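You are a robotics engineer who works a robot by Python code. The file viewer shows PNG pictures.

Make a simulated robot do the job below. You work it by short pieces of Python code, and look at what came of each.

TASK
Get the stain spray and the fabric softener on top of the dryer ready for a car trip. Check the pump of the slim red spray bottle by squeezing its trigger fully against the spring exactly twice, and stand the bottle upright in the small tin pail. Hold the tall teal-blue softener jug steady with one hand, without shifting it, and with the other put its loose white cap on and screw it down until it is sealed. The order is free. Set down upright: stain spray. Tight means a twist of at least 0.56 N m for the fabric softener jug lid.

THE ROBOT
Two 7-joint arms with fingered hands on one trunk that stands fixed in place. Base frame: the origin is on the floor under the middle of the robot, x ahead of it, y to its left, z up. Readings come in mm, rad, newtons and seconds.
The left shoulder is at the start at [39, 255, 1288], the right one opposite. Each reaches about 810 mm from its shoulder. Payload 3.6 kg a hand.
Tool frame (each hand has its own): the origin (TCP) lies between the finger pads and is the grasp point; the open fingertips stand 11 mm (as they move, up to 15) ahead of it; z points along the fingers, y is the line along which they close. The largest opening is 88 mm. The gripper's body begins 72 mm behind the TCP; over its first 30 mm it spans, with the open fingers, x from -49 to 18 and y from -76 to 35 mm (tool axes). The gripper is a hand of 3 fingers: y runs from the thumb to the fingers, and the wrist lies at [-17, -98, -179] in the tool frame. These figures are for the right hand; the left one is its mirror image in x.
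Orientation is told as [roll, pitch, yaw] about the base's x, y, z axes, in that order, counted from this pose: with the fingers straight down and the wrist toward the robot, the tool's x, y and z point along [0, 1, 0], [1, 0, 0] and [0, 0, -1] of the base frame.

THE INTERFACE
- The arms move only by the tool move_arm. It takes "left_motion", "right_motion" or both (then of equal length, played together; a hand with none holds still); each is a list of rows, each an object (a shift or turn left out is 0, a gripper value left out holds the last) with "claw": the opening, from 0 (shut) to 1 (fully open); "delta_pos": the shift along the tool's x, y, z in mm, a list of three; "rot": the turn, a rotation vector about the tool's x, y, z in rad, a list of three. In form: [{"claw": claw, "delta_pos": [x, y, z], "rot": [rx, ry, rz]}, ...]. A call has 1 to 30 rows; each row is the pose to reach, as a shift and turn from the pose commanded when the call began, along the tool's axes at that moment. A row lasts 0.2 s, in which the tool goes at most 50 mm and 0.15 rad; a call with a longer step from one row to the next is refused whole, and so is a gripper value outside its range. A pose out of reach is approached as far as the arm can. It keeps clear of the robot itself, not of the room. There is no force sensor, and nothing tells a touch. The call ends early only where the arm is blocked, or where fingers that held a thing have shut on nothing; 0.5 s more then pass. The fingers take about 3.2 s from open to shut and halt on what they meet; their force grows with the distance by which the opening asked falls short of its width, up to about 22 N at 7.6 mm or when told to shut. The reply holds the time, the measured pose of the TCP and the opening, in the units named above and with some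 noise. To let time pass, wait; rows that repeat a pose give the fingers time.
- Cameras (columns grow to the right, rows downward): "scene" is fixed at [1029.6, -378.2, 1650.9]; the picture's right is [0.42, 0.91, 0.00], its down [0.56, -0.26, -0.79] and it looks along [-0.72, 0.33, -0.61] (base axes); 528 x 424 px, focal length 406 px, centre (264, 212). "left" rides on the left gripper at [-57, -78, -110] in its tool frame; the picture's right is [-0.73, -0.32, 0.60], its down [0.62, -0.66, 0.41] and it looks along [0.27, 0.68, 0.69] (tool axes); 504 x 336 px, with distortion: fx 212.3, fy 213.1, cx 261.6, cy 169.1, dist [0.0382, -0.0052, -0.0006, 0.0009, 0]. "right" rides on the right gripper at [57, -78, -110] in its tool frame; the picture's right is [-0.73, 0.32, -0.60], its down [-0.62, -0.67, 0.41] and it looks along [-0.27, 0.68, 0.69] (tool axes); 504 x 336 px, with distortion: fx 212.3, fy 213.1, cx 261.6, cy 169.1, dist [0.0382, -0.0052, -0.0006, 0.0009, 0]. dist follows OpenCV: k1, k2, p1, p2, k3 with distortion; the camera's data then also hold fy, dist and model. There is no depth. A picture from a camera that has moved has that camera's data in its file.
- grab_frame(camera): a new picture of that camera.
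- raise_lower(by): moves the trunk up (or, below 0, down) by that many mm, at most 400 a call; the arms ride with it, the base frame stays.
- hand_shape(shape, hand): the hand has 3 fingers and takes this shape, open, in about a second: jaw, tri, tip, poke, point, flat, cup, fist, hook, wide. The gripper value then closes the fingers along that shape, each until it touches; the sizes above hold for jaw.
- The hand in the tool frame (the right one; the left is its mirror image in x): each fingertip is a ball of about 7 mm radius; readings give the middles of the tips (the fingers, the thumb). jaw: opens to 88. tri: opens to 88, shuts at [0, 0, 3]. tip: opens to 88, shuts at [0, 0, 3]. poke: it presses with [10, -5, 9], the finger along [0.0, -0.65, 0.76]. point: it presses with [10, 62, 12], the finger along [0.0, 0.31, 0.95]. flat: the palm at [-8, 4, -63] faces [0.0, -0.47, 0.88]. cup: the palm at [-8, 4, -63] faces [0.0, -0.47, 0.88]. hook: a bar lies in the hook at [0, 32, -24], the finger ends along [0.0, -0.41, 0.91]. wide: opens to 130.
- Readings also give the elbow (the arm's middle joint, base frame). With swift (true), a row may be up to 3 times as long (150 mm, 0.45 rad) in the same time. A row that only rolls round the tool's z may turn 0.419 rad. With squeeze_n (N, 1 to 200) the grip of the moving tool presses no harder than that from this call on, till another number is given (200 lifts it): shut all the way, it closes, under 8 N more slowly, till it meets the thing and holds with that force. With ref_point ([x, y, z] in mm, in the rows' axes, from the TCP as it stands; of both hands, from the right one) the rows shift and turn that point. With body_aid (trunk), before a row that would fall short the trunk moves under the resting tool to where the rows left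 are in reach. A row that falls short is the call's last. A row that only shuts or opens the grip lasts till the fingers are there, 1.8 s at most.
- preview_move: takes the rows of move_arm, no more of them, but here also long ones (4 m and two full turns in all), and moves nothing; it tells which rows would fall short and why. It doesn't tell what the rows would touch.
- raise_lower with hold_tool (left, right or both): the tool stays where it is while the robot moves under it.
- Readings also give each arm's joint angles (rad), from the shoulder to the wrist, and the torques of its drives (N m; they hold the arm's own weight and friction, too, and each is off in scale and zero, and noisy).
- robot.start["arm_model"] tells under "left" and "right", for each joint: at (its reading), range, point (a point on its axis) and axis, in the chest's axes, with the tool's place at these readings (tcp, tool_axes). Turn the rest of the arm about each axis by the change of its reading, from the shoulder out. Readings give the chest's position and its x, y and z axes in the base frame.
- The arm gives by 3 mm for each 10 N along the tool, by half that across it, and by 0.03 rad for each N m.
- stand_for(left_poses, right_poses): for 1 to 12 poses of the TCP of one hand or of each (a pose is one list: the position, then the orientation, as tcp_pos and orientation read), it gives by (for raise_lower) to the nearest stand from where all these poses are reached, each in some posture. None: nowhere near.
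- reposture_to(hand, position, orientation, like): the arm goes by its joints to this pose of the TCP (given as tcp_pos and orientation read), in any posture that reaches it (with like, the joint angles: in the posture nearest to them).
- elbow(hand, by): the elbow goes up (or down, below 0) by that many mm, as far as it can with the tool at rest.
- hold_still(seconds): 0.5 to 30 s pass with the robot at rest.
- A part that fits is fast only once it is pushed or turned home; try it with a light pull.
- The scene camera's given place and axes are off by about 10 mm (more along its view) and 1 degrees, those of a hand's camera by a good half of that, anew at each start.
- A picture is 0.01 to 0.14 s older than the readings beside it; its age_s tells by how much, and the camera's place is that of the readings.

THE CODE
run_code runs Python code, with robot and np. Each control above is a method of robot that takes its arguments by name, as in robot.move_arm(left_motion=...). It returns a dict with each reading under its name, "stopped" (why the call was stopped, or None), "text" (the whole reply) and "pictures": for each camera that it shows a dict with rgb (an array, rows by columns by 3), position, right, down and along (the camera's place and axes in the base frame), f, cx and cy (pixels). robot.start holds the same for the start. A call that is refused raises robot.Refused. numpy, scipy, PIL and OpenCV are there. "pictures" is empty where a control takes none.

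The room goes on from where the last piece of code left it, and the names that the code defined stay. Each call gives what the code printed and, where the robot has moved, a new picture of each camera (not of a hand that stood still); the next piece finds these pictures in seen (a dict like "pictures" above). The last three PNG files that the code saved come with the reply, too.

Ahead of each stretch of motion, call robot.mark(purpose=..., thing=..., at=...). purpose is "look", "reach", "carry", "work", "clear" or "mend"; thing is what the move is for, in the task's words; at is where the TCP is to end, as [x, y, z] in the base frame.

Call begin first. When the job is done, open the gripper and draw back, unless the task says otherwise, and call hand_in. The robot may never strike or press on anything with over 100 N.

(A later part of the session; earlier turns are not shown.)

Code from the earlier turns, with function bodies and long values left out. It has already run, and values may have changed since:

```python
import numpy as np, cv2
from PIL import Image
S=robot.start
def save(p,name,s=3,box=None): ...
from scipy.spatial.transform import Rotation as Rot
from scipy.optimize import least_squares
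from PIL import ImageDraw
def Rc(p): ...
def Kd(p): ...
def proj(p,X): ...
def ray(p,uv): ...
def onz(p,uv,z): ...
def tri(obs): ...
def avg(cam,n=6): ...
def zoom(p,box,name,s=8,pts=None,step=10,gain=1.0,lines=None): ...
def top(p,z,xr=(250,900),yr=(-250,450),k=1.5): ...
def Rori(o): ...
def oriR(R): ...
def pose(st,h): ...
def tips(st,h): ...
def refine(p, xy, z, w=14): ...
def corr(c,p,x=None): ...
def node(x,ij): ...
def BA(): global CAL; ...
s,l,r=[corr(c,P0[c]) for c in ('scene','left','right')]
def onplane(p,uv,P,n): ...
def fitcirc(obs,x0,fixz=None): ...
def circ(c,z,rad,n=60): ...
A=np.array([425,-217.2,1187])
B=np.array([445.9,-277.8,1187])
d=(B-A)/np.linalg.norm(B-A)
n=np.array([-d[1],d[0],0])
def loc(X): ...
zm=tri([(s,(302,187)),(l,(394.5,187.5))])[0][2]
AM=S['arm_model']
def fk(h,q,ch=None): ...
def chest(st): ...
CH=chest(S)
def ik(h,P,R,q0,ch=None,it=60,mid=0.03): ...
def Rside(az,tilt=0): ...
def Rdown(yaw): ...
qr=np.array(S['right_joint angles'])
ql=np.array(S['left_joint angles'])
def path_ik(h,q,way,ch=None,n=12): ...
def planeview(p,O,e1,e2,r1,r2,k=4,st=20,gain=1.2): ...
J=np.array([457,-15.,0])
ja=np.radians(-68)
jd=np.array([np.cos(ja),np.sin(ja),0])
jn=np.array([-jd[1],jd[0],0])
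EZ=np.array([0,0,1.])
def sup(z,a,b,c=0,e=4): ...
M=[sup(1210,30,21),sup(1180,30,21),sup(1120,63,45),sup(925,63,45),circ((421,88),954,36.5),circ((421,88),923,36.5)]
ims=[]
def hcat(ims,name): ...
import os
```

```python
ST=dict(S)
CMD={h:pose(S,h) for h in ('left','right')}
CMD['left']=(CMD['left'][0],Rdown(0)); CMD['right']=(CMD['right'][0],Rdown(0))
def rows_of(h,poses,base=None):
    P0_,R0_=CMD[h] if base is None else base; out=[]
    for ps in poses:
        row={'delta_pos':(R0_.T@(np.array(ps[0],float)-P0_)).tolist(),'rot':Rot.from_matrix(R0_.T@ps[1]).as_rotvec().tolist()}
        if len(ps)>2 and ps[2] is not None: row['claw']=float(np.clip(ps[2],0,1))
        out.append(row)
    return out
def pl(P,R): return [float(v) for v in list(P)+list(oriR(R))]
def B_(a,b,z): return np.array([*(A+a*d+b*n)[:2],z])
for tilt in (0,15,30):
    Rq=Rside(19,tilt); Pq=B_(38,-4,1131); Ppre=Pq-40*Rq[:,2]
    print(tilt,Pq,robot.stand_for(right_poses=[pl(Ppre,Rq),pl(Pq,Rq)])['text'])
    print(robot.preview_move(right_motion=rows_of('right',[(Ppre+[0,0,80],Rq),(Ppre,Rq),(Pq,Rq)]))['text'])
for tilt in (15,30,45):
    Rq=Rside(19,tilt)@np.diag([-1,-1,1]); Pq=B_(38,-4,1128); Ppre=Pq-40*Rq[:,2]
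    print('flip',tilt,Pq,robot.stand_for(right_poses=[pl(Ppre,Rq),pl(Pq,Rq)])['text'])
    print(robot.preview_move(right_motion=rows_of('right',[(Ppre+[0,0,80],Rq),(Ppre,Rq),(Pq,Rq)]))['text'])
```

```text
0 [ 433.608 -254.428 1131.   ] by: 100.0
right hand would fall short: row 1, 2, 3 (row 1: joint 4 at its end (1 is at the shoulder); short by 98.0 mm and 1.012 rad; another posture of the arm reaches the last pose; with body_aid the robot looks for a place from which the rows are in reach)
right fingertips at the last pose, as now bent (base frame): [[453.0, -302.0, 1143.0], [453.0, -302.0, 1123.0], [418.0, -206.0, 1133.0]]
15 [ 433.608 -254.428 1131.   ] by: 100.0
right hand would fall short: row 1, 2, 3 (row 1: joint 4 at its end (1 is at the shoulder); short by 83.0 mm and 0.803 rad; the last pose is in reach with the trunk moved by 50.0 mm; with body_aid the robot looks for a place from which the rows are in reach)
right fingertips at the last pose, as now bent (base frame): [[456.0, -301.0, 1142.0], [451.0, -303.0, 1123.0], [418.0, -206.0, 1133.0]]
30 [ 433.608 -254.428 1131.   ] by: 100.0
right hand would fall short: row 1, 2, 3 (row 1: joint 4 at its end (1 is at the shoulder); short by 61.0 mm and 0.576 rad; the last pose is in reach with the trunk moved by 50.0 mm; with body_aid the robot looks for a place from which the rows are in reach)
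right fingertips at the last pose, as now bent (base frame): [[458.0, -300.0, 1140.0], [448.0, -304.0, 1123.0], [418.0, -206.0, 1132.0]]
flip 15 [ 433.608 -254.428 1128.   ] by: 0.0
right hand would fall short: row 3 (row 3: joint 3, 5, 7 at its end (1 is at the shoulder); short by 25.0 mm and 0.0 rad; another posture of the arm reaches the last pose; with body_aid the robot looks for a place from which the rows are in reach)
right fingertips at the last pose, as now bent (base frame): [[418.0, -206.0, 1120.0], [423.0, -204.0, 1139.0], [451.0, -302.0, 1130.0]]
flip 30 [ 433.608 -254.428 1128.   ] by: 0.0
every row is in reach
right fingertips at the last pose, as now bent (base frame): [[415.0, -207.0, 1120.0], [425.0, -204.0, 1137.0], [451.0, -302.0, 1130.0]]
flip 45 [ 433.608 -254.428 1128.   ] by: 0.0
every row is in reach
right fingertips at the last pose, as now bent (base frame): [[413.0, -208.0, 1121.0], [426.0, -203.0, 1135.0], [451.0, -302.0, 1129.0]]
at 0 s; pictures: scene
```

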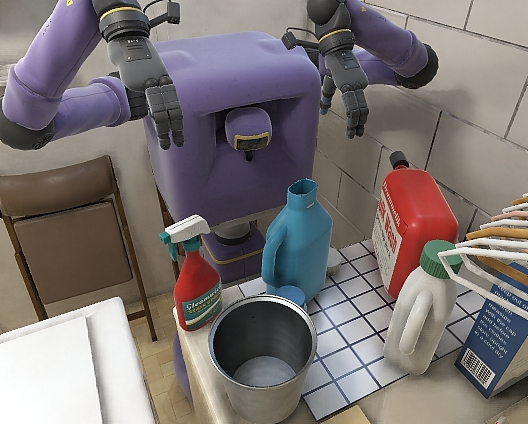

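```python
from scipy.interpolate import PchipInterpolator
from scipy.spatial.transform import Slerp
from scipy.ndimage import gaussian_filter1d
CLAW={'left':1.,'right':1.}
def plan(h,way,v=35,w=0.12,nrows=None,blend=12,start=None,claw0=None,ramp=0.2):
    P,R=CMD[h] if start is None else start; c=CLAW[h] if claw0 is None else claw0
    Ps=[np.array(P,float)];Rs=[R];Cs=[c]
    for wp in way:
        Ps.append(np.array(wp[0],float));Rs.append(wp[1]);Cs.append(wp[2] if len(wp)>2 and wp[2] is not None else Cs[-1])
    L=[0]
    for i in range(1,len(Ps)): L.append(L[-1]+max(np.linalg.norm(Ps[i]-Ps[i-1]),Rot.from_matrix(Rs[i]@Rs[i-1].T).magnitude()*v/w,0.01))
    N=600; t=np.linspace(0,L[-1],N)
    X=np.stack([np.interp(t,L,np.array(Ps)[:,k]) for k in range(3)],1)
    Q=Slerp(L,Rot.from_matrix(np.array(Rs)))(t).as_quat()
    for i in range(1,N):
        if Q[i]@Q[i-1]<0: Q[i]*=-1
    Z=np.hstack([X,Q])
    if len(way)>1 and blend>0:
        Zp=np.vstack([2*Z[0]-Z[:0:-1],Z,2*Z[-1]-Z[-2::-1]]); Z=gaussian_filter1d(Zp,min(blend/L[-1]*N,N/5),axis=0)[N-1:2*N-1]
    if nrows is None: nrows=max(1,int(np.ceil(L[-1]/v/(1-ramp))))
    u=np.linspace(0,1,2001); sp=np.clip(np.minimum(u,1-u)/ramp,0,1); cs=np.cumsum(sp); cs/=cs[-1]
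    out=[]
    for k in range(1,nrows+1):
        x=np.interp(k/nrows,u,cs)*L[-1]; z=np.array([np.interp(x,t,Z[:,j]) for j in range(7)])
        out.append((z[:3],Rot.from_quat(z[3:]).as_matrix(),float(np.interp(x,L,Cs))))
    out[-1]=(Ps[-1],Rs[-1],Cs[-1]); return out
LOG=[]
def show(st,hs):
    print('t',st['clock'],'stopped',st['stopped'],'chest',st['chest position'])
    for h in hs:
        P,R=pose(st,h)
        print(h,P,'dP',(P-CMD[h][0]).round(1),'dR',Rot.from_matrix(R@CMD[h][1].T).as_rotvec(),'w',st[h+'_width'],'tips',st[h+'_fingertips'],'\n  q',st[h+'_joint angles'],'tau',st[h+'_joint torques'],'elbow',st[h+'_elbow'])
def run(left=None,right=None,quiet=False,**kw):
    global ST,CH
    pp={h:list(p) for h,p in (('left',left),('right',right)) if p is not None}
    N=max(len(p) for p in pp.values())
    for h in pp: pp[h]+= [pp[h][-1]]*(N-len(pp[h]))
    for i in range(0,N,30):
        st=robot.move_arm(**{h+'_motion':rows_of(h,p[i:i+30]) for h,p in pp.items()},**kw)
        ST={**ST,**st}; CH=chest(ST); LOG.append(ST)
        for h,p in pp.items():
            e=p[i:i+30][-1]; CMD[h]=(np.array(e[0],float),e[1])
            if len(e)>2 and e[2] is not None: CLAW[h]=e[2]
        if st['stopped']:
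            print('STOPPED',st['text']); show(ST,pp)
            for h in pp: CMD[h]=pose(ST,h)
            return ST
    if not quiet: show(ST,pp)
    return ST
def prev(left=None,right=None):
    pp={h:list(p) for h,p in (('left',left),('right',right)) if p is not None}
    N=max(len(p) for p in pp.values())
    for h in pp: pp[h]+= [pp[h][-1]]*(N-len(pp[h]))
    idx=np.unique(np.linspace(0,N-1,min(N,30)).round().astype(int))
    print(robot.preview_move(**{h+'_motion':rows_of(h,[p[i] for i in idx]) for h,p in pp.items()})['text'])
Pg=B_(22.5,-0.5,1176); Rg=Rdown(19); PAIL=np.array([644,-189.5])
p1=plan('right',[(Pg+[0,0,60],Rg,0.7),(Pg,Rg,0.6)],v=28)
p2=plan('right',[(Pg+[0,0,150],Rg),(Pg+[50,10,190],Rdown(21)),([*PAIL,1366],Rdown(30)),([*PAIL,1185],Rdown(30))],start=(Pg,Rg),claw0=0)
prev(right=p1+p2)
robot.mark(purpose='reach',thing='stain spray bottle',at=Pg.tolist())
st=run(right=p1); print(st['text'])
```

```text
every row is in reach
right fingertips at the last pose, as now bent (base frame): [[683.0, -155.0, 1184.0], [693.0, -173.0, 1184.0], [600.0, -215.0, 1186.0]]
t 3.0 stopped None chest [22.8, -1.1, 1286.4]
right [ 433.1 -238.3 1178.4] dP [1.2 0.3 2.4] dR [ 0.001  0.    -0.005] w 54.7 tips [[9.9, 33.7, 3.4], [-9.6, 34.5, 3.5], [0.1, -34.3, 3.3]] 
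  q [1.424, 1.103, -1.07, 2.244, 1.248, -1.417, 0.773] tau [9.95, 1.1, 4.71, -0.1, -0.38, 0.13, -0.01] elbow [201.5, -519.8, 1266.0]
clock: 3.0
left_tcp_pos: [434.3, 65.0, 1321.5]
left_orientation: [0.002, 0.002, 0.002]
left_width: 87.6
left_shape: jaw
left_fingertips: [[-10.1, 50.7, 2.7], [9.4, 50.8, 2.4], [0.1, -50.2, 1.0]]
left_joint angles: [1.81, 0.337, -1.047, 1.873, 1.23, -2.018, 1.342]
left_joint torques: [12.31, -0.12, 4.95, -1.11, -0.55, 0.06, -0.03]
left_elbow: [336.3, 334.1, 1355.6]
right_tcp_pos: [433.1, -238.3, 1178.4]
right_orientation: [0.001, 0.0, 0.327]
right_width: 54.7
right_shape: jaw
right_fingertips: [[9.9, 33.7, 3.4], [-9.6, 34.5, 3.5], [0.1, -34.3, 3.3]]
right_joint angles: [1.424, 1.103, -1.07, 2.244, 1.248, -1.417, 0.773]
right_joint torques: [9.95, 1.1, 4.71, -0.1, -0.38, 0.13, -0.01]
right_elbow: [201.5, -519.8, 1266.0]
right joints allow a turn about the tool's z of: [2.618, -3.665]
trunk travel left (down, up): [-430.0, 327.0]
chest position: [22.8, -1.1, 1286.4]
chest axes: [[0.9986, 0.0, -0.0521], [0.0, 1.0, 0.0007], [0.0521, -0.0007, 0.9986]]
at 3 s; pictures: scene, right
```

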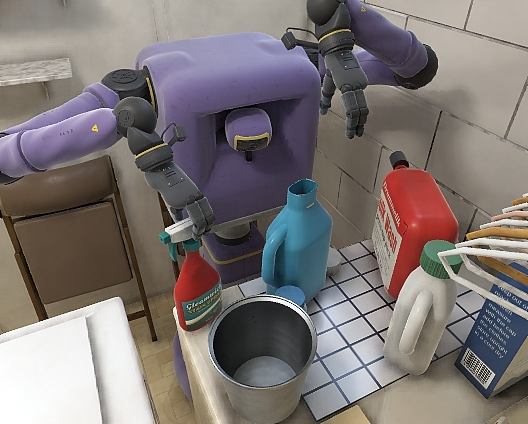

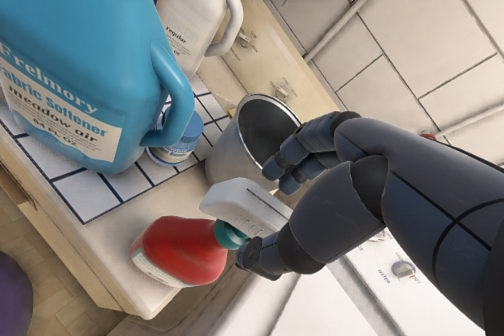

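```python
P1={c:avg(c) for c in ['scene','right']}; ST1=ST
s1,r1=corr('scene',P1['scene']),corr('right',P1['right'])
def gridlines(): return [np.array([node(CAL,(i,j)) for j in np.linspace(0,6,30)]) for i in range(8)]+[np.array([node(CAL,(i,j)) for i in np.linspace(0,7,30)]) for j in range(7)]
HEAD=[(70,1172),(39,1160),(10,1156.5),(-12,1147),(-10,1170),(0,1183),(70,1188.7),(70,1172)]
BM=[np.array([B_(a,b,z) for a,z in HEAD]) for b in (-11.5,11.5)]+[circ(B_(22.5,0,0),z,16.5) for z in (1127,1145)]
zoom(r1,(20,80,320,320),'a.png',5,lines=[proj(r1,m) for m in BM+gridlines()+[circ(PAIL,1078,89)]],pts=proj(r1,tips(ST,'right')),gain=1.3)
zoom(s1,(130,160,250,290),'b.png',8,lines=[proj(s1,m) for m in BM],pts=proj(s1,tips(ST,'right')),gain=1.4)
```

```text
at 3 s; pictures: a.png, b.png
```

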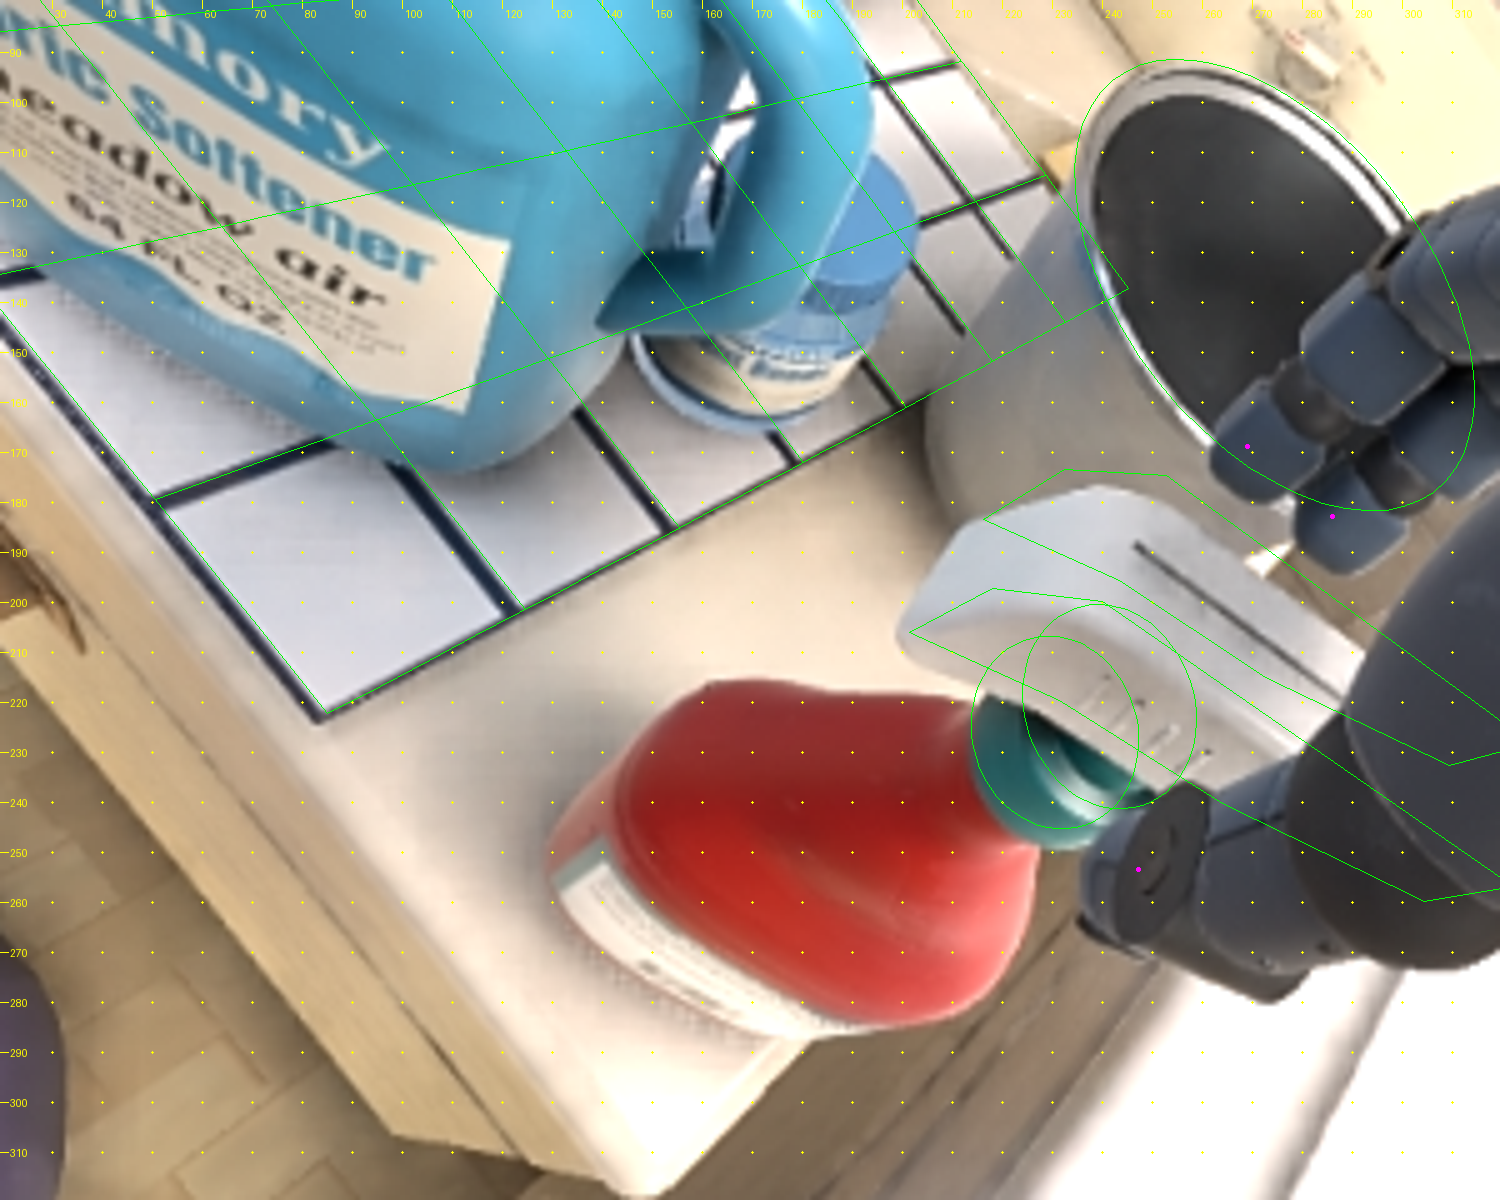

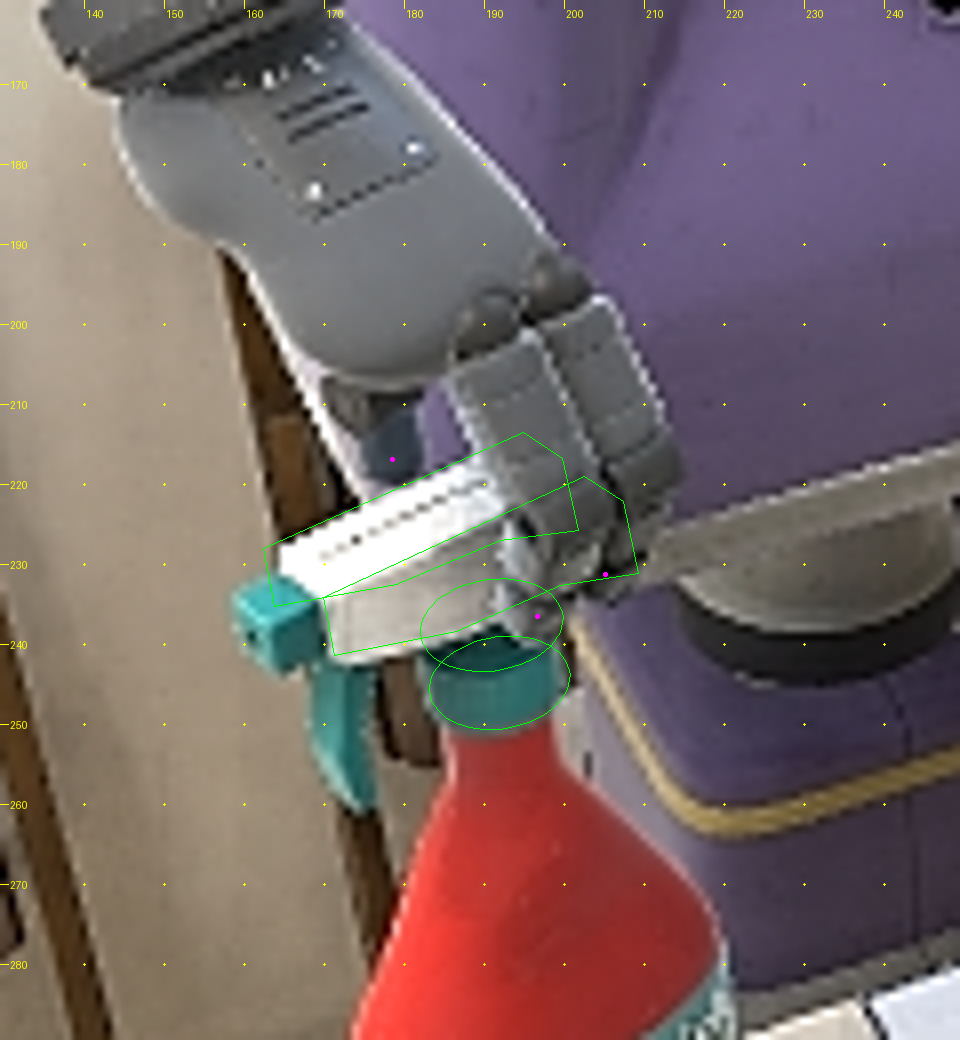

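```python
Pg=B_(22.5,-3,1172)
run(right=[(Pg,Rg,0.5)],quiet=True)
st=run(right=[(Pg,Rg,0.0)]); STg=ST
if 15<st['right_width']<32:
    robot.mark(purpose='carry',thing='stain spray bottle',at=[*PAIL,1176])
    st=run(right=plan('right',[(Pg+[0,0,150],Rg),(Pg+[50,10,190],Rdown(21)),([*PAIL,1362],Rdown(30))],v=30,blend=20))
```

```text
t 5.5 stopped None chest [22.9, -1.1, 1286.4]
right [ 429.3 -239.  1175. ] dP [-0.2  0.4  3. ] dR [ 0.001  0.    -0.005] w 18.4 tips [[9.8, 15.7, 3.5], [-10.1, 16.1, 3.5], [-0.3, -17.4, 1.3]] 
  q [1.414, 1.114, -1.072, 2.26, 1.239, -1.41, 0.782] tau [9.91, 1.18, 4.96, -0.29, -0.24, 0.2, -0.05] elbow [201.1, -526.3, 1268.9]
t 9.9 stopped None chest [23.0, -0.6, 1286.4]
right [ 643.5 -189.  1363.6] dP [-0.5  0.5  1.6] dR [-0.003  0.002 -0.002] w 17.5 tips [[9.8, 15.7, 3.5], [-10.1, 16.1, 3.5], [-0.3, -17.4, 1.3]] 
  q [1.913, 0.298, -1.065, 0.721, 1.363, -1.524, -0.094] tau [22.67, -0.55, 4.54, 2.22, 0.18, 0.95, -0.02] elbow [327.0, -323.0, 1387.5]
at 10 s; pictures: scene, right
```

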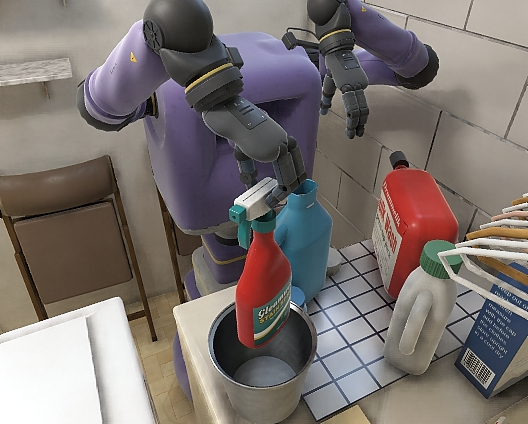

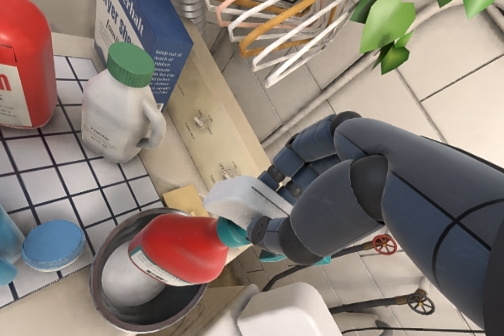

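```python
P2={c:avg(c) for c in ['scene','right','left']}; ST2=ST
s2,r2,l2=[corr(c,P2[c]) for c in ('scene','right','left')]
def supB(z,a,b,e=3):
    t=np.linspace(0,2*np.pi,60); return np.array([B_(22.5+a*np.sign(np.cos(u))*abs(np.cos(u))**(2/e),-2+b*np.sign(np.sin(u))*abs(np.sin(u))**(2/e),z) for u in t])
BM2=[m-2*n for m in BM]+[supB(925,49,27),supB(1030,49,27)]
Pa,Ra=pose(STg,'right');Pb,Rb=pose(ST,'right')
mv=lambda m:(m-Pa)@Ra@Rb.T+Pb
PM=[circ(PAIL,1075,88),circ(PAIL,925,64)]
zoom(r2,(0,140,340,336),'a.png',5,lines=[proj(r2,mv(m)) for m in BM2]+[proj(r2,m) for m in PM+gridlines()],gain=1.3)
zoom(s2,(190,160,340,424),'b.png',5,lines=[proj(s2,mv(m)) for m in BM2]+[proj(s2,m) for m in PM],gain=1.3)
zoom(s2,(220,160,310,260),'c.png',10,gain=1.3,step=5)
```

```text
at 10 s; pictures: a.png, b.png, c.png
```

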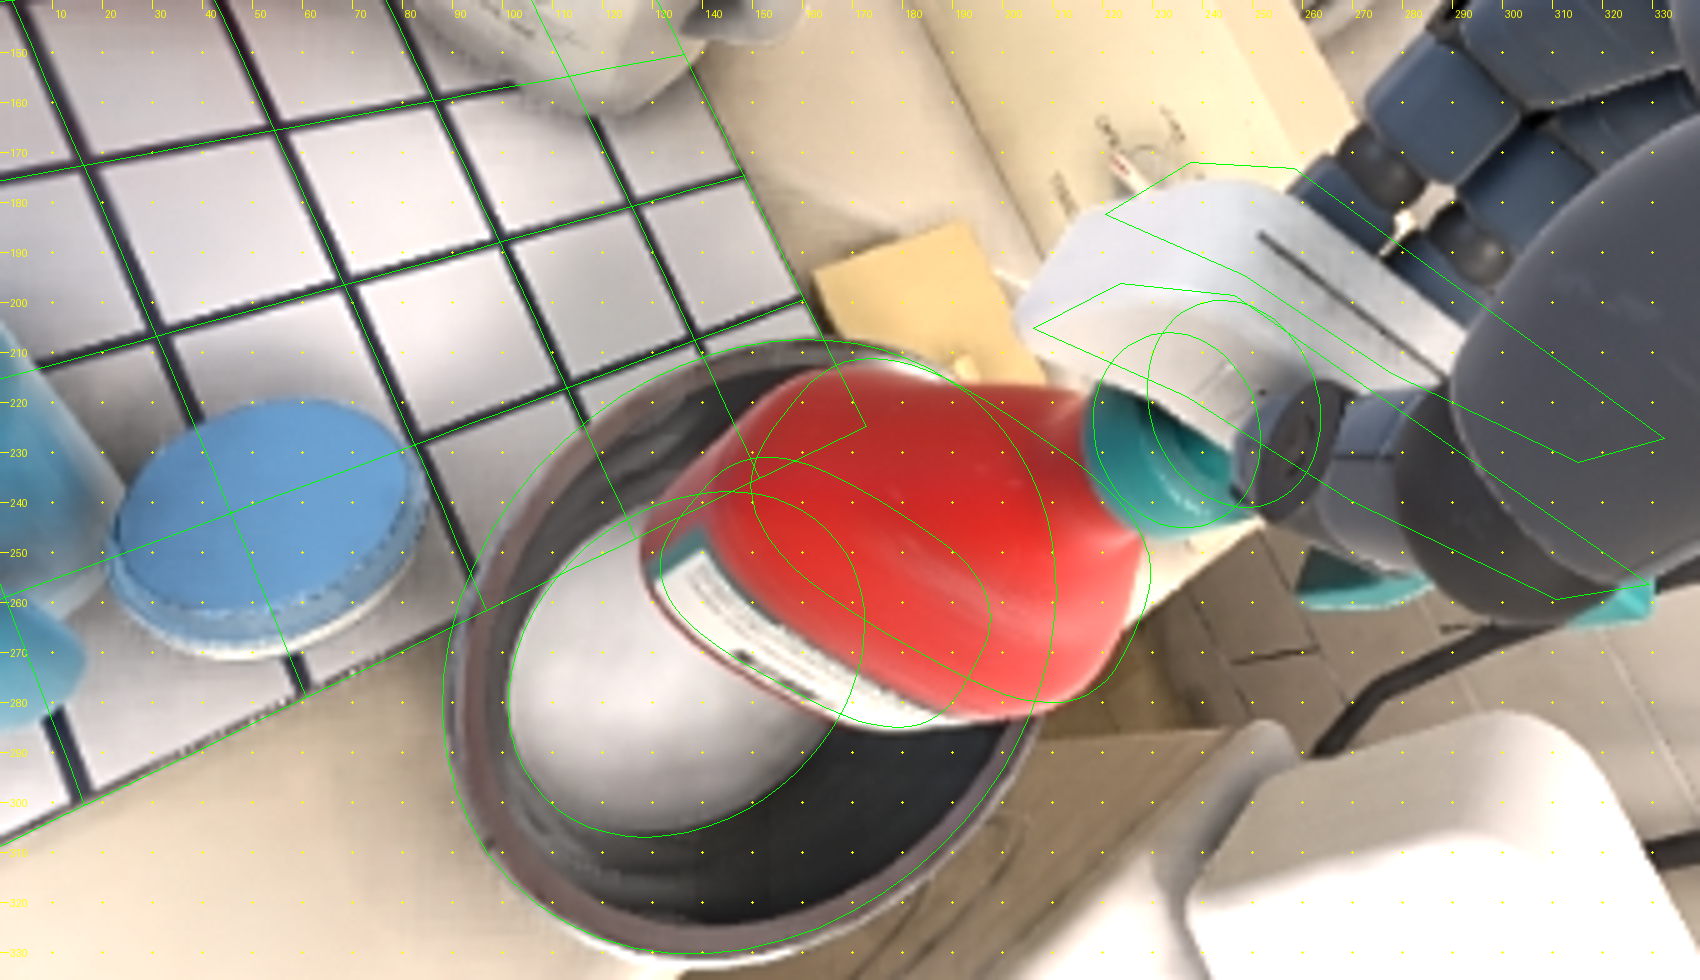

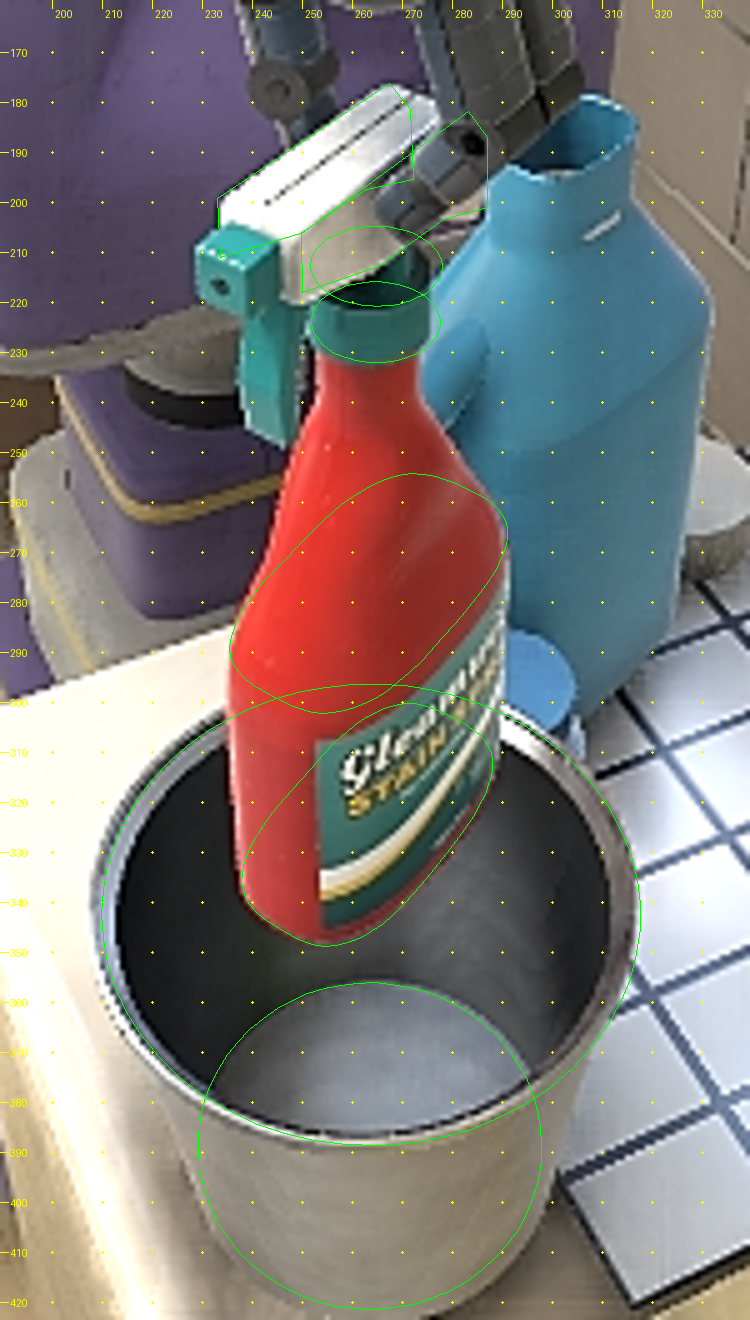

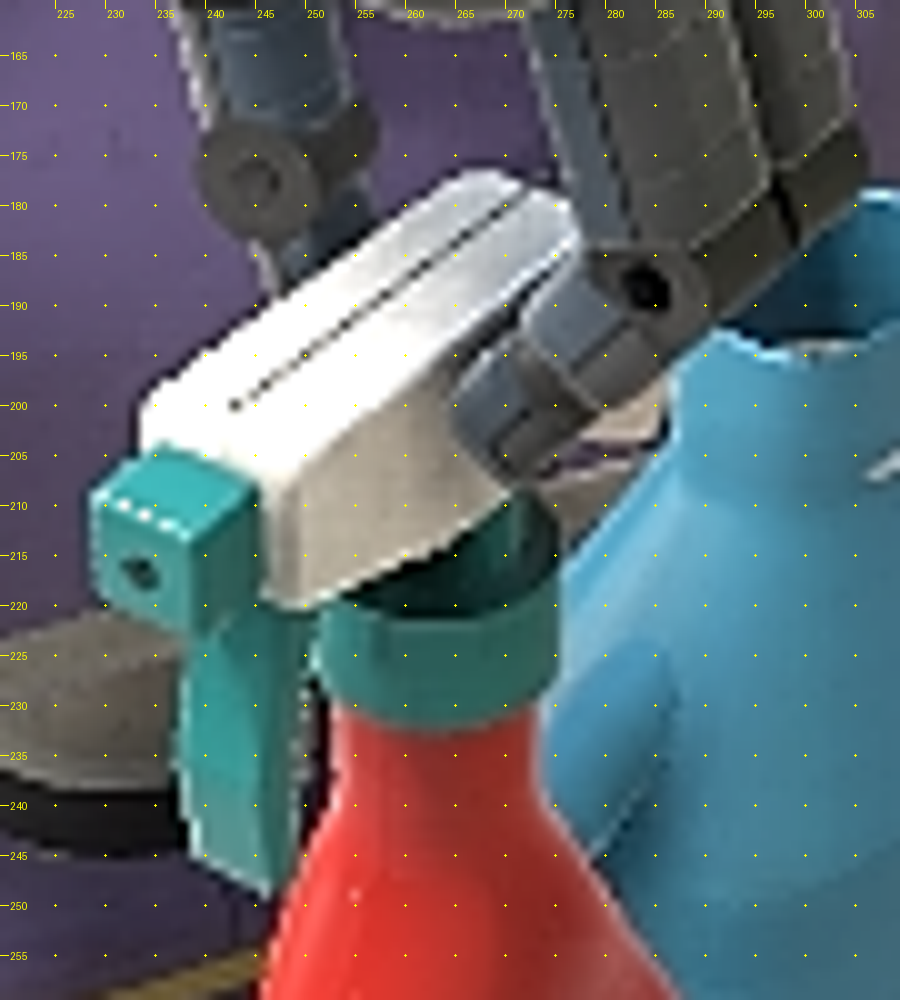

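```python
Pp=np.array([644,-190.5,1174.5])
p=plan('right',[(Pp+[0,0,10],Rdown(30))],v=28)
p+=[(Pp+[0,0,k],Rdown(30),0.) for k in (6,3,0)]
st=run(right=p)
P3={c:avg(c) for c in ['scene','right']}; ST3=ST
s3,r3=[corr(c,P3[c]) for c in ('scene','right')]
Pb,Rb=pose(ST,'right')
zoom(r3,(0,140,340,336),'a.png',5,lines=[proj(r3,mv(m)) for m in BM2]+[proj(r3,m) for m in PM],gain=1.3)
zoom(s3,(190,240,340,424),'b.png',6,lines=[proj(s3,mv(m)) for m in BM2]+[proj(s3,m) for m in PM],gain=1.3)
```

```text
t 12.4 stopped None chest [22.2, -0.8, 1289.7]
right [ 643.1 -191.8 1180.2] dP [-0.9 -1.3  5.7] dR [ 0.001 -0.006 -0.002] w 17.3 tips [[9.8, 15.7, 3.5], [-10.1, 16.1, 3.5], [-0.3, -17.4, 1.3]] 
  q [1.506, 0.522, -1.1, 1.201, 1.257, -1.265, 0.086] tau [13.96, -0.84, 3.27, 1.65, 0.13, 0.24, -0.06] elbow [321.2, -391.1, 1272.9]
at 12 s; pictures: scene, right, a.png, b.png
```

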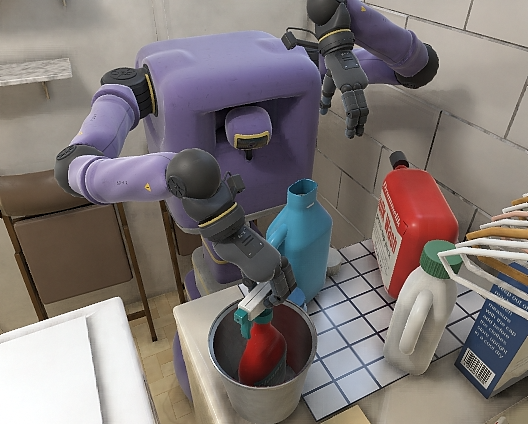

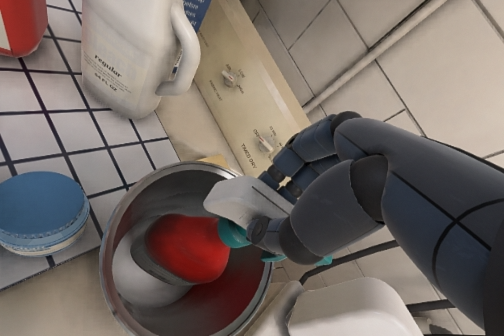

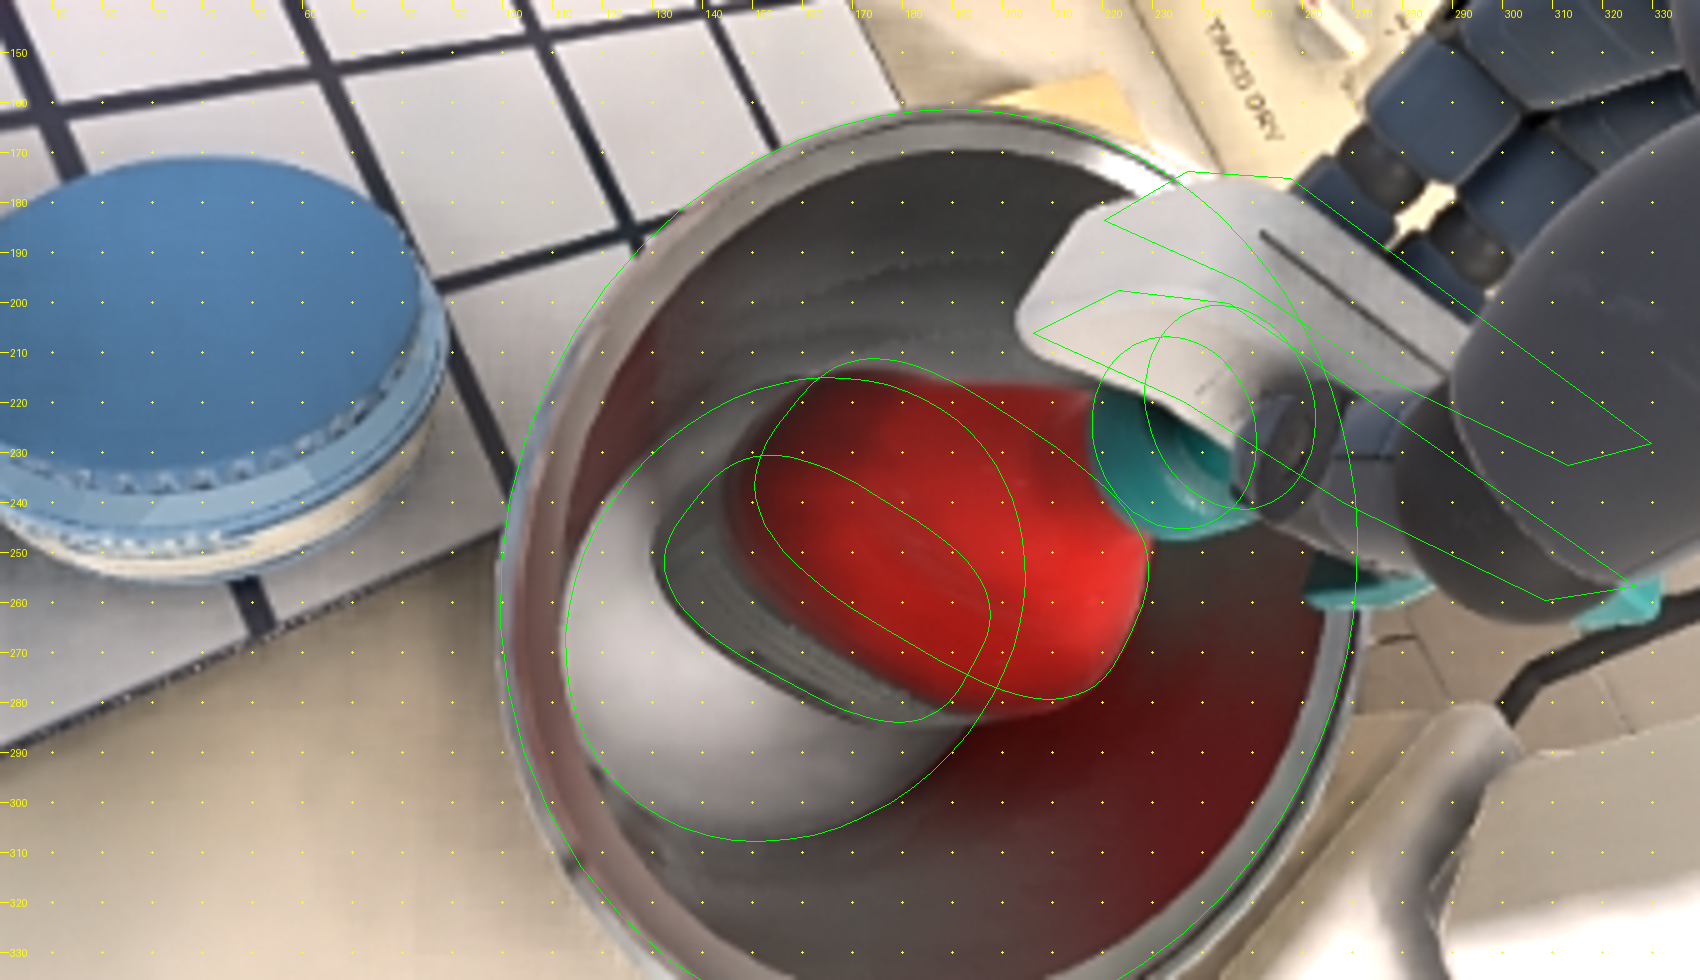

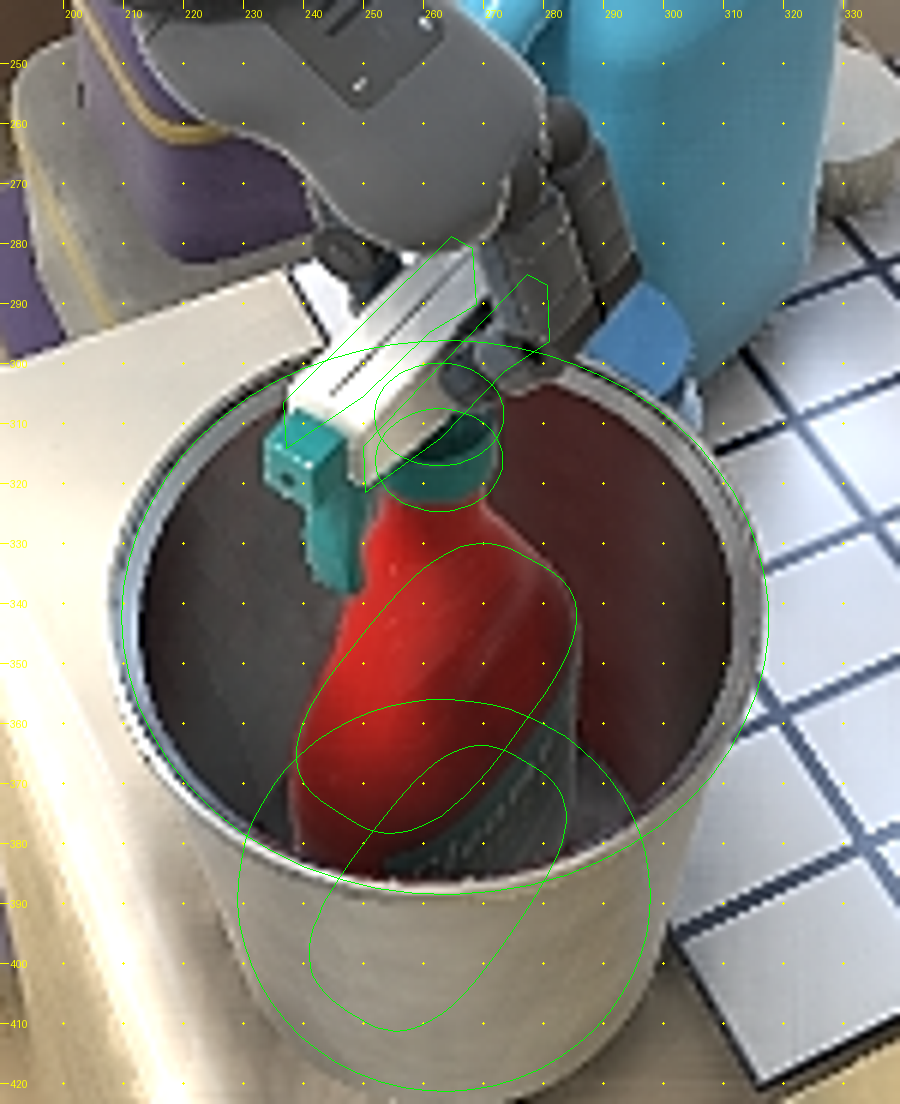

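```python
Pb,Rb=pose(ST2,'right')
def toolloc(X): v=Rb.T@(X-Pb); return np.round([-v[0],v[1],-v[2]],1)  # d,n,up
for nm,a,b in [('tip -n',(238.5,245),(258.7,259.5)),('tip +n',(246.5,249),(262,249.5)),('seam back',(272,178.5),(251.5,186)),('nozzle -n top',(228.5,209),(330,262))]:
    X,e=tri([(s2,a),(r2,b)]); print(nm,toolloc(X),e)
for nm,uv,off in [('tip-',(238.5,245),-8),('tip+',(246.5,249),6),('mid-',(237.5,235.5),-8),('mid+',(245,239.5),6),('up+',(244,230),6),('top+',(244,221),6),('back+',(249,232),6),('hole',(233.5,216.7),-1),('seamf',(243,200),-1),('headbot',(249,220),9),('headbot2',(263,214.5),9),('headbot3',(270,209.5),9)]:
    print(nm,toolloc(onplane(s2,uv,Pb+off*Rb[:,1],Rb[:,1])))
x,e=fitcirc([(s2,[(252,228),(256,231),(263,232.5),(270,231),(274.5,227.5)]),(r2,[(216,224),(217,233),(222,242),(230,246.7),(238,246.5)])],[644,-189,1315,16]); print('collar bottom',toolloc(x[:3]),x[3],e)
print('collar top', toolloc(onplane(s2,(263.5,221.5),x[:3]+15.5*np.array([.9,-.44,0]),np.array([.9,-.44,0]))))
# collision model
def hand_pts(h,c):
    w=44*c+7; pts=[]
    def seg(a,b,ra,rb,k=4):
        for t in np.linspace(0,1,k): pts.append([*(np.array(a)*(1-t)+np.array(b)*t),ra*(1-t)+rb*t])
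    for x in (10,-10):
        pip=[x,38+16*c,-22-12*c]; seg([x,w,3],pip,8,10); seg(pip,[x,25,-68],10,12)
    seg([0,-w,2],[0,-w*.6-22,-25],8,12); seg([0,-w*.6-22,-25],[0,-35,-80],12,20)
    for x in (-30,-15,0): seg([x,15,-75],[x*.5-8,-50,-122],19,27,5)
    seg([-17,-62,-137],[-17,-98,-179],42,42,3)
    pts.append([57,-80,-113,20]); pts.append([35,-72,-125,14])
    pts=np.array(pts,float)
    if h=='left': pts[:,0]*=-1
    return pts
def sd_box(X,c,az,hs,rr=0):
    a=np.radians(az); Rm=np.array([[np.cos(a),np.sin(a),0],[-np.sin(a),np.cos(a),0],[0,0,1]]); q=abs((X-c)@Rm.T)-np.array(hs)
    q2=q[:,:2]+rr; d2=np.linalg.norm(np.maximum(q2,0),axis=1)+np.minimum(q2.max(1),0)-rr
    q=np.stack([d2,q[:,2]],1); return np.linalg.norm(np.maximum(q,0),axis=1)+np.minimum(q.max(1),0)
def sd_cyl(X,c,rad,z0,z1): return sd_box(X,np.array([c[0],c[1],(z0+z1)/2]),0,[rad,rad,(z1-z0)/2],rad)
J=np.array([455.5,-15.5,0])
BO=pose(ST3,'right')[0]; az=30; n2=np.array([np.cos(np.radians(az)),np.sin(np.radians(az)),0]); d2=np.array([n2[1],-n2[0],0])
def Bp(a,b,u): return BO+a*d2+b*n2+u*EZ
OBS={'head':lambda X:sd_box(X,Bp(11,-1,-3),az-90,[50,11,16]),'tail':lambda X:sd_box(X,Bp(-29,-1,-20),az-90,[9,11,10]),
'trigger':lambda X:sd_box(X,Bp(44,-1,-38),az-90,[5,7,22]),'neck':lambda X:sd_cyl(X,BO,16,1090,1165),
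'pail':lambda X:sd_cyl(X,PAIL,90,922,1078),'jug':lambda X:sd_box(X,J+[0,0,1020],-69,[70,50,98],28),'jugsh':lambda X:sd_box(X,J+[0,0,1130],-69,[52,37,22],22),'jugneck':lambda X:sd_box(X,J+[0,0,1180],-69,[30,21,29],14),
'handle':lambda X:sd_box(X,J+85*jd+[0,0,1075],-69,[28,12,62],12),'jar':lambda X:sd_cyl(X,(543,-85),38,922,1020),
'red':lambda X:sd_box(X,np.array([530,250,1060]),-29,[95,55,140],20),'white':lambda X:sd_cyl(X,(705,110),75,922,1215),'top':lambda X:sd_box(X,np.array([700,70,500]),0,[325,360,422]),'washer':lambda X:sd_box(X,np.array([700,-720,500]),0,[400,350,450])}
def clear(h,path,skip=()):
    res={}
    for k,ps in enumerate(path):
        hp=hand_pts(h,ps[2]); X=hp[:,:3]@ps[1].T+ps[0]
        for nm,f in OBS.items():
            if nm in skip: continue
            v=f(X)-hp[:,3]; i=v.argmin()
            if nm not in res or v[i]<res[nm][0]: res[nm]=(round(float(v[i]),1),k,int(i))
    print({k:v for k,v in res.items() if v[0]<60})
Rq=Rside(30,15); Pq=Bp(16,-3,-46); Ppre=Pq-38*Rq[:,2]
sl=Slerp([0,1],Rot.from_matrix([Rdown(30),Rq]))
pA=plan('right',[(Bp(0,-1,38),Rdown(30),0.6),(Bp(8,-30,50),sl(.35).as_matrix(),0.8),(Bp(16,-52,5),sl(.75).as_matrix(),1),(Ppre,Rq,1)],claw0=0.5,v=30,w=0.125)
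print(len(pA)); clear('right',pA); clear('right',[(Pq,Rq,1)]); prev(right=pA+[(Pq,Rq,1)])
```

```text
tip -n [ 41.   -8.6 -59.6] [array([ 1.4, -0. ]), array([0.4, 2. ])]
tip +n [ 40.8   2.4 -60.6] [array([ 0.7, -0. ]), array([0.2, 0.9])]
seam back [-21.8  -2.    8.3] [array([ 1.2, -0.4]), array([0.2, 2.3])]
nozzle -n top [57.7 -8.8  6.5] [array([0.6, 0. ]), array([0.3, 0.9])]
tip- [ 44.5  -8.  -56.8]
tip+ [ 46.8   6.  -54.4]
mid- [ 45.6  -8.  -40.5]
mid+ [ 49.3   6.  -37.4]
up+ [ 50.6   6.  -21.8]
top+ [50.1  6.  -8.9]
back+ [ 41.1   6.  -31.5]
hole [60.  -1.   0.5]
seamf [41.7 -1.  12.7]
headbot [44.6  9.  -9.6]
headbot2 [ 16.2   9.  -19.7]
headbot3 [  0.8   9.  -21.6]
collar bottom [  0.4  -1.4 -50.7] 15.679800481520203 [ 0.1  0.   0.1 -0.2 -0.   0.3 -0.1 -0.1 -0.1  0. ]
collar top [ 13.    7.7 -33.2]
22
{'head': (6.1, 13, 8), 'tail': (15.1, 0, 0), 'trigger': (21.7, 18, 0), 'neck': (8.2, 0, 16), 'pail': (47.6, 21, 8)}
{'head': (7.7, 0, 2), 'tail': (2.8, 0, 18), 'trigger': (10.0, 0, 8), 'neck': (11.0, 0, 16), 'pail': (27.6, 0, 24), 'handle': (57.5, 0, 40)}
every row is in reach
right fingertips at the last pose, as now bent (base frame): [[662.0, -218.0, 1145.0], [657.0, -221.0, 1126.0], [642.0, -191.0, 1136.0]]
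at 12 s; pictures: scene
```

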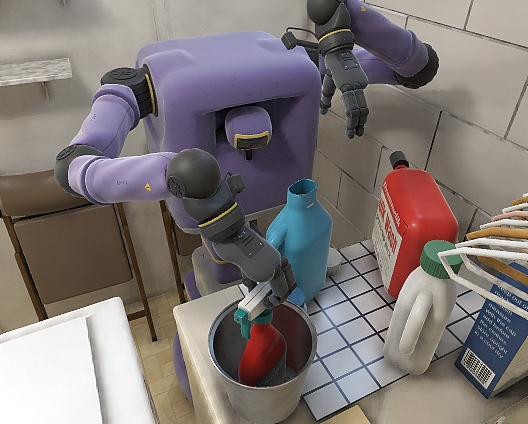

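```python
Rq=Rside(30,12); Pq=Bp(16.5,-5,-41); OFF=np.array([0,0,3.]); Ppre=Pq-36*Rq[:,2]-OFF
sl=Slerp([0,1],Rot.from_matrix([Rdown(30),Rq]))
Prel=Pp+[0,0,2]
pA=plan('right',[(Bp(0,-1,38),Rdown(30),0.6),(Bp(8,-35,52),sl(.35).as_matrix(),0.8),(Bp(19,-62,6),sl(.75).as_matrix(),1),(Ppre,Rq,1)],claw0=0.5,v=30,w=0.125,start=(Prel,Rdown(30)))
clear('right',pA)
robot.mark(purpose='clear',thing='stain spray bottle',at=Prel.tolist())
run(right=[(Prel,Rdown(30),0.0),(Prel,Rdown(30),0.5)])
if ST['right_width']>35:
    robot.mark(purpose='reach',thing='trigger of the stain spray bottle',at=Pq.tolist())
    run(right=pA)
    P4={c:avg(c) for c in ['scene','right']}; ST4=ST
    s4,r4=[corr(c,P4[c]) for c in ('scene','right')]
    TR=[(46,-10),(49,-22),(48,-38),(44,-57),(40,-32),(38,-12)]
    BM3=[np.array([Bp(a-23,b,z-1177) for a,z in HEAD]) for b in (-12,9)]+[circ(Bp(0,-1.5,0),BO[2]+u,15.7) for u in (-33,-50.7)]+[np.array([Bp(a,b,u) for a,u in TR]) for b in (-8,5)]
    zoom(r4,(140,110,340,330),'a.png',6,lines=[proj(r4,m) for m in BM3],gain=1.3)
    zoom(s4,(190,260,300,360),'b.png',10,lines=[proj(s4,m) for m in BM3],pts=proj(s4,tips(ST,'right')),gain=1.3)
```

```text
{'head': (8.1, 0, 16), 'tail': (15.6, 0, 0), 'trigger': (24.9, 21, 0), 'neck': (9.7, 0, 16), 'pail': (44.3, 21, 24)}
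t 14.7 stopped None chest [22.5, -0.6, 1289.5]
right [ 645.7 -191.2 1178.1] dP [ 1.7 -0.7  1.6] dR [-0.002  0.001 -0.001] w 44.2 tips [[9.8, 29.3, 3.3], [-8.9, 29.1, 3.3], [-0.1, -30.2, 2.5]] 
  q [1.504, 0.517, -1.101, 1.19, 1.257, -1.265, 0.08] tau [17.12, -0.46, 4.64, 1.39, 0.02, 0.42, -0.07] elbow [318.5, -386.1, 1271.0]
t 19.3 stopped None chest [22.0, -0.5, 1289.2]
right [ 617.2 -227.  1145.5] dP [ 0.7 -0.8  1.8] dR [-0.003  0.002  0.003] w 87.4 tips [[10.3, 50.8, 3.6], [-9.7, 50.6, 3.2], [0.3, -51.8, 0.7]] 
  q [0.606, 0.562, -0.614, 1.925, -0.269, -1.068, 2.409] tau [11.67, 2.29, 3.28, 3.48, -0.75, 0.34, -0.04] elbow [202.1, -405.2, 1068.3]
at 19 s; pictures: scene, right, a.png, b.png
```

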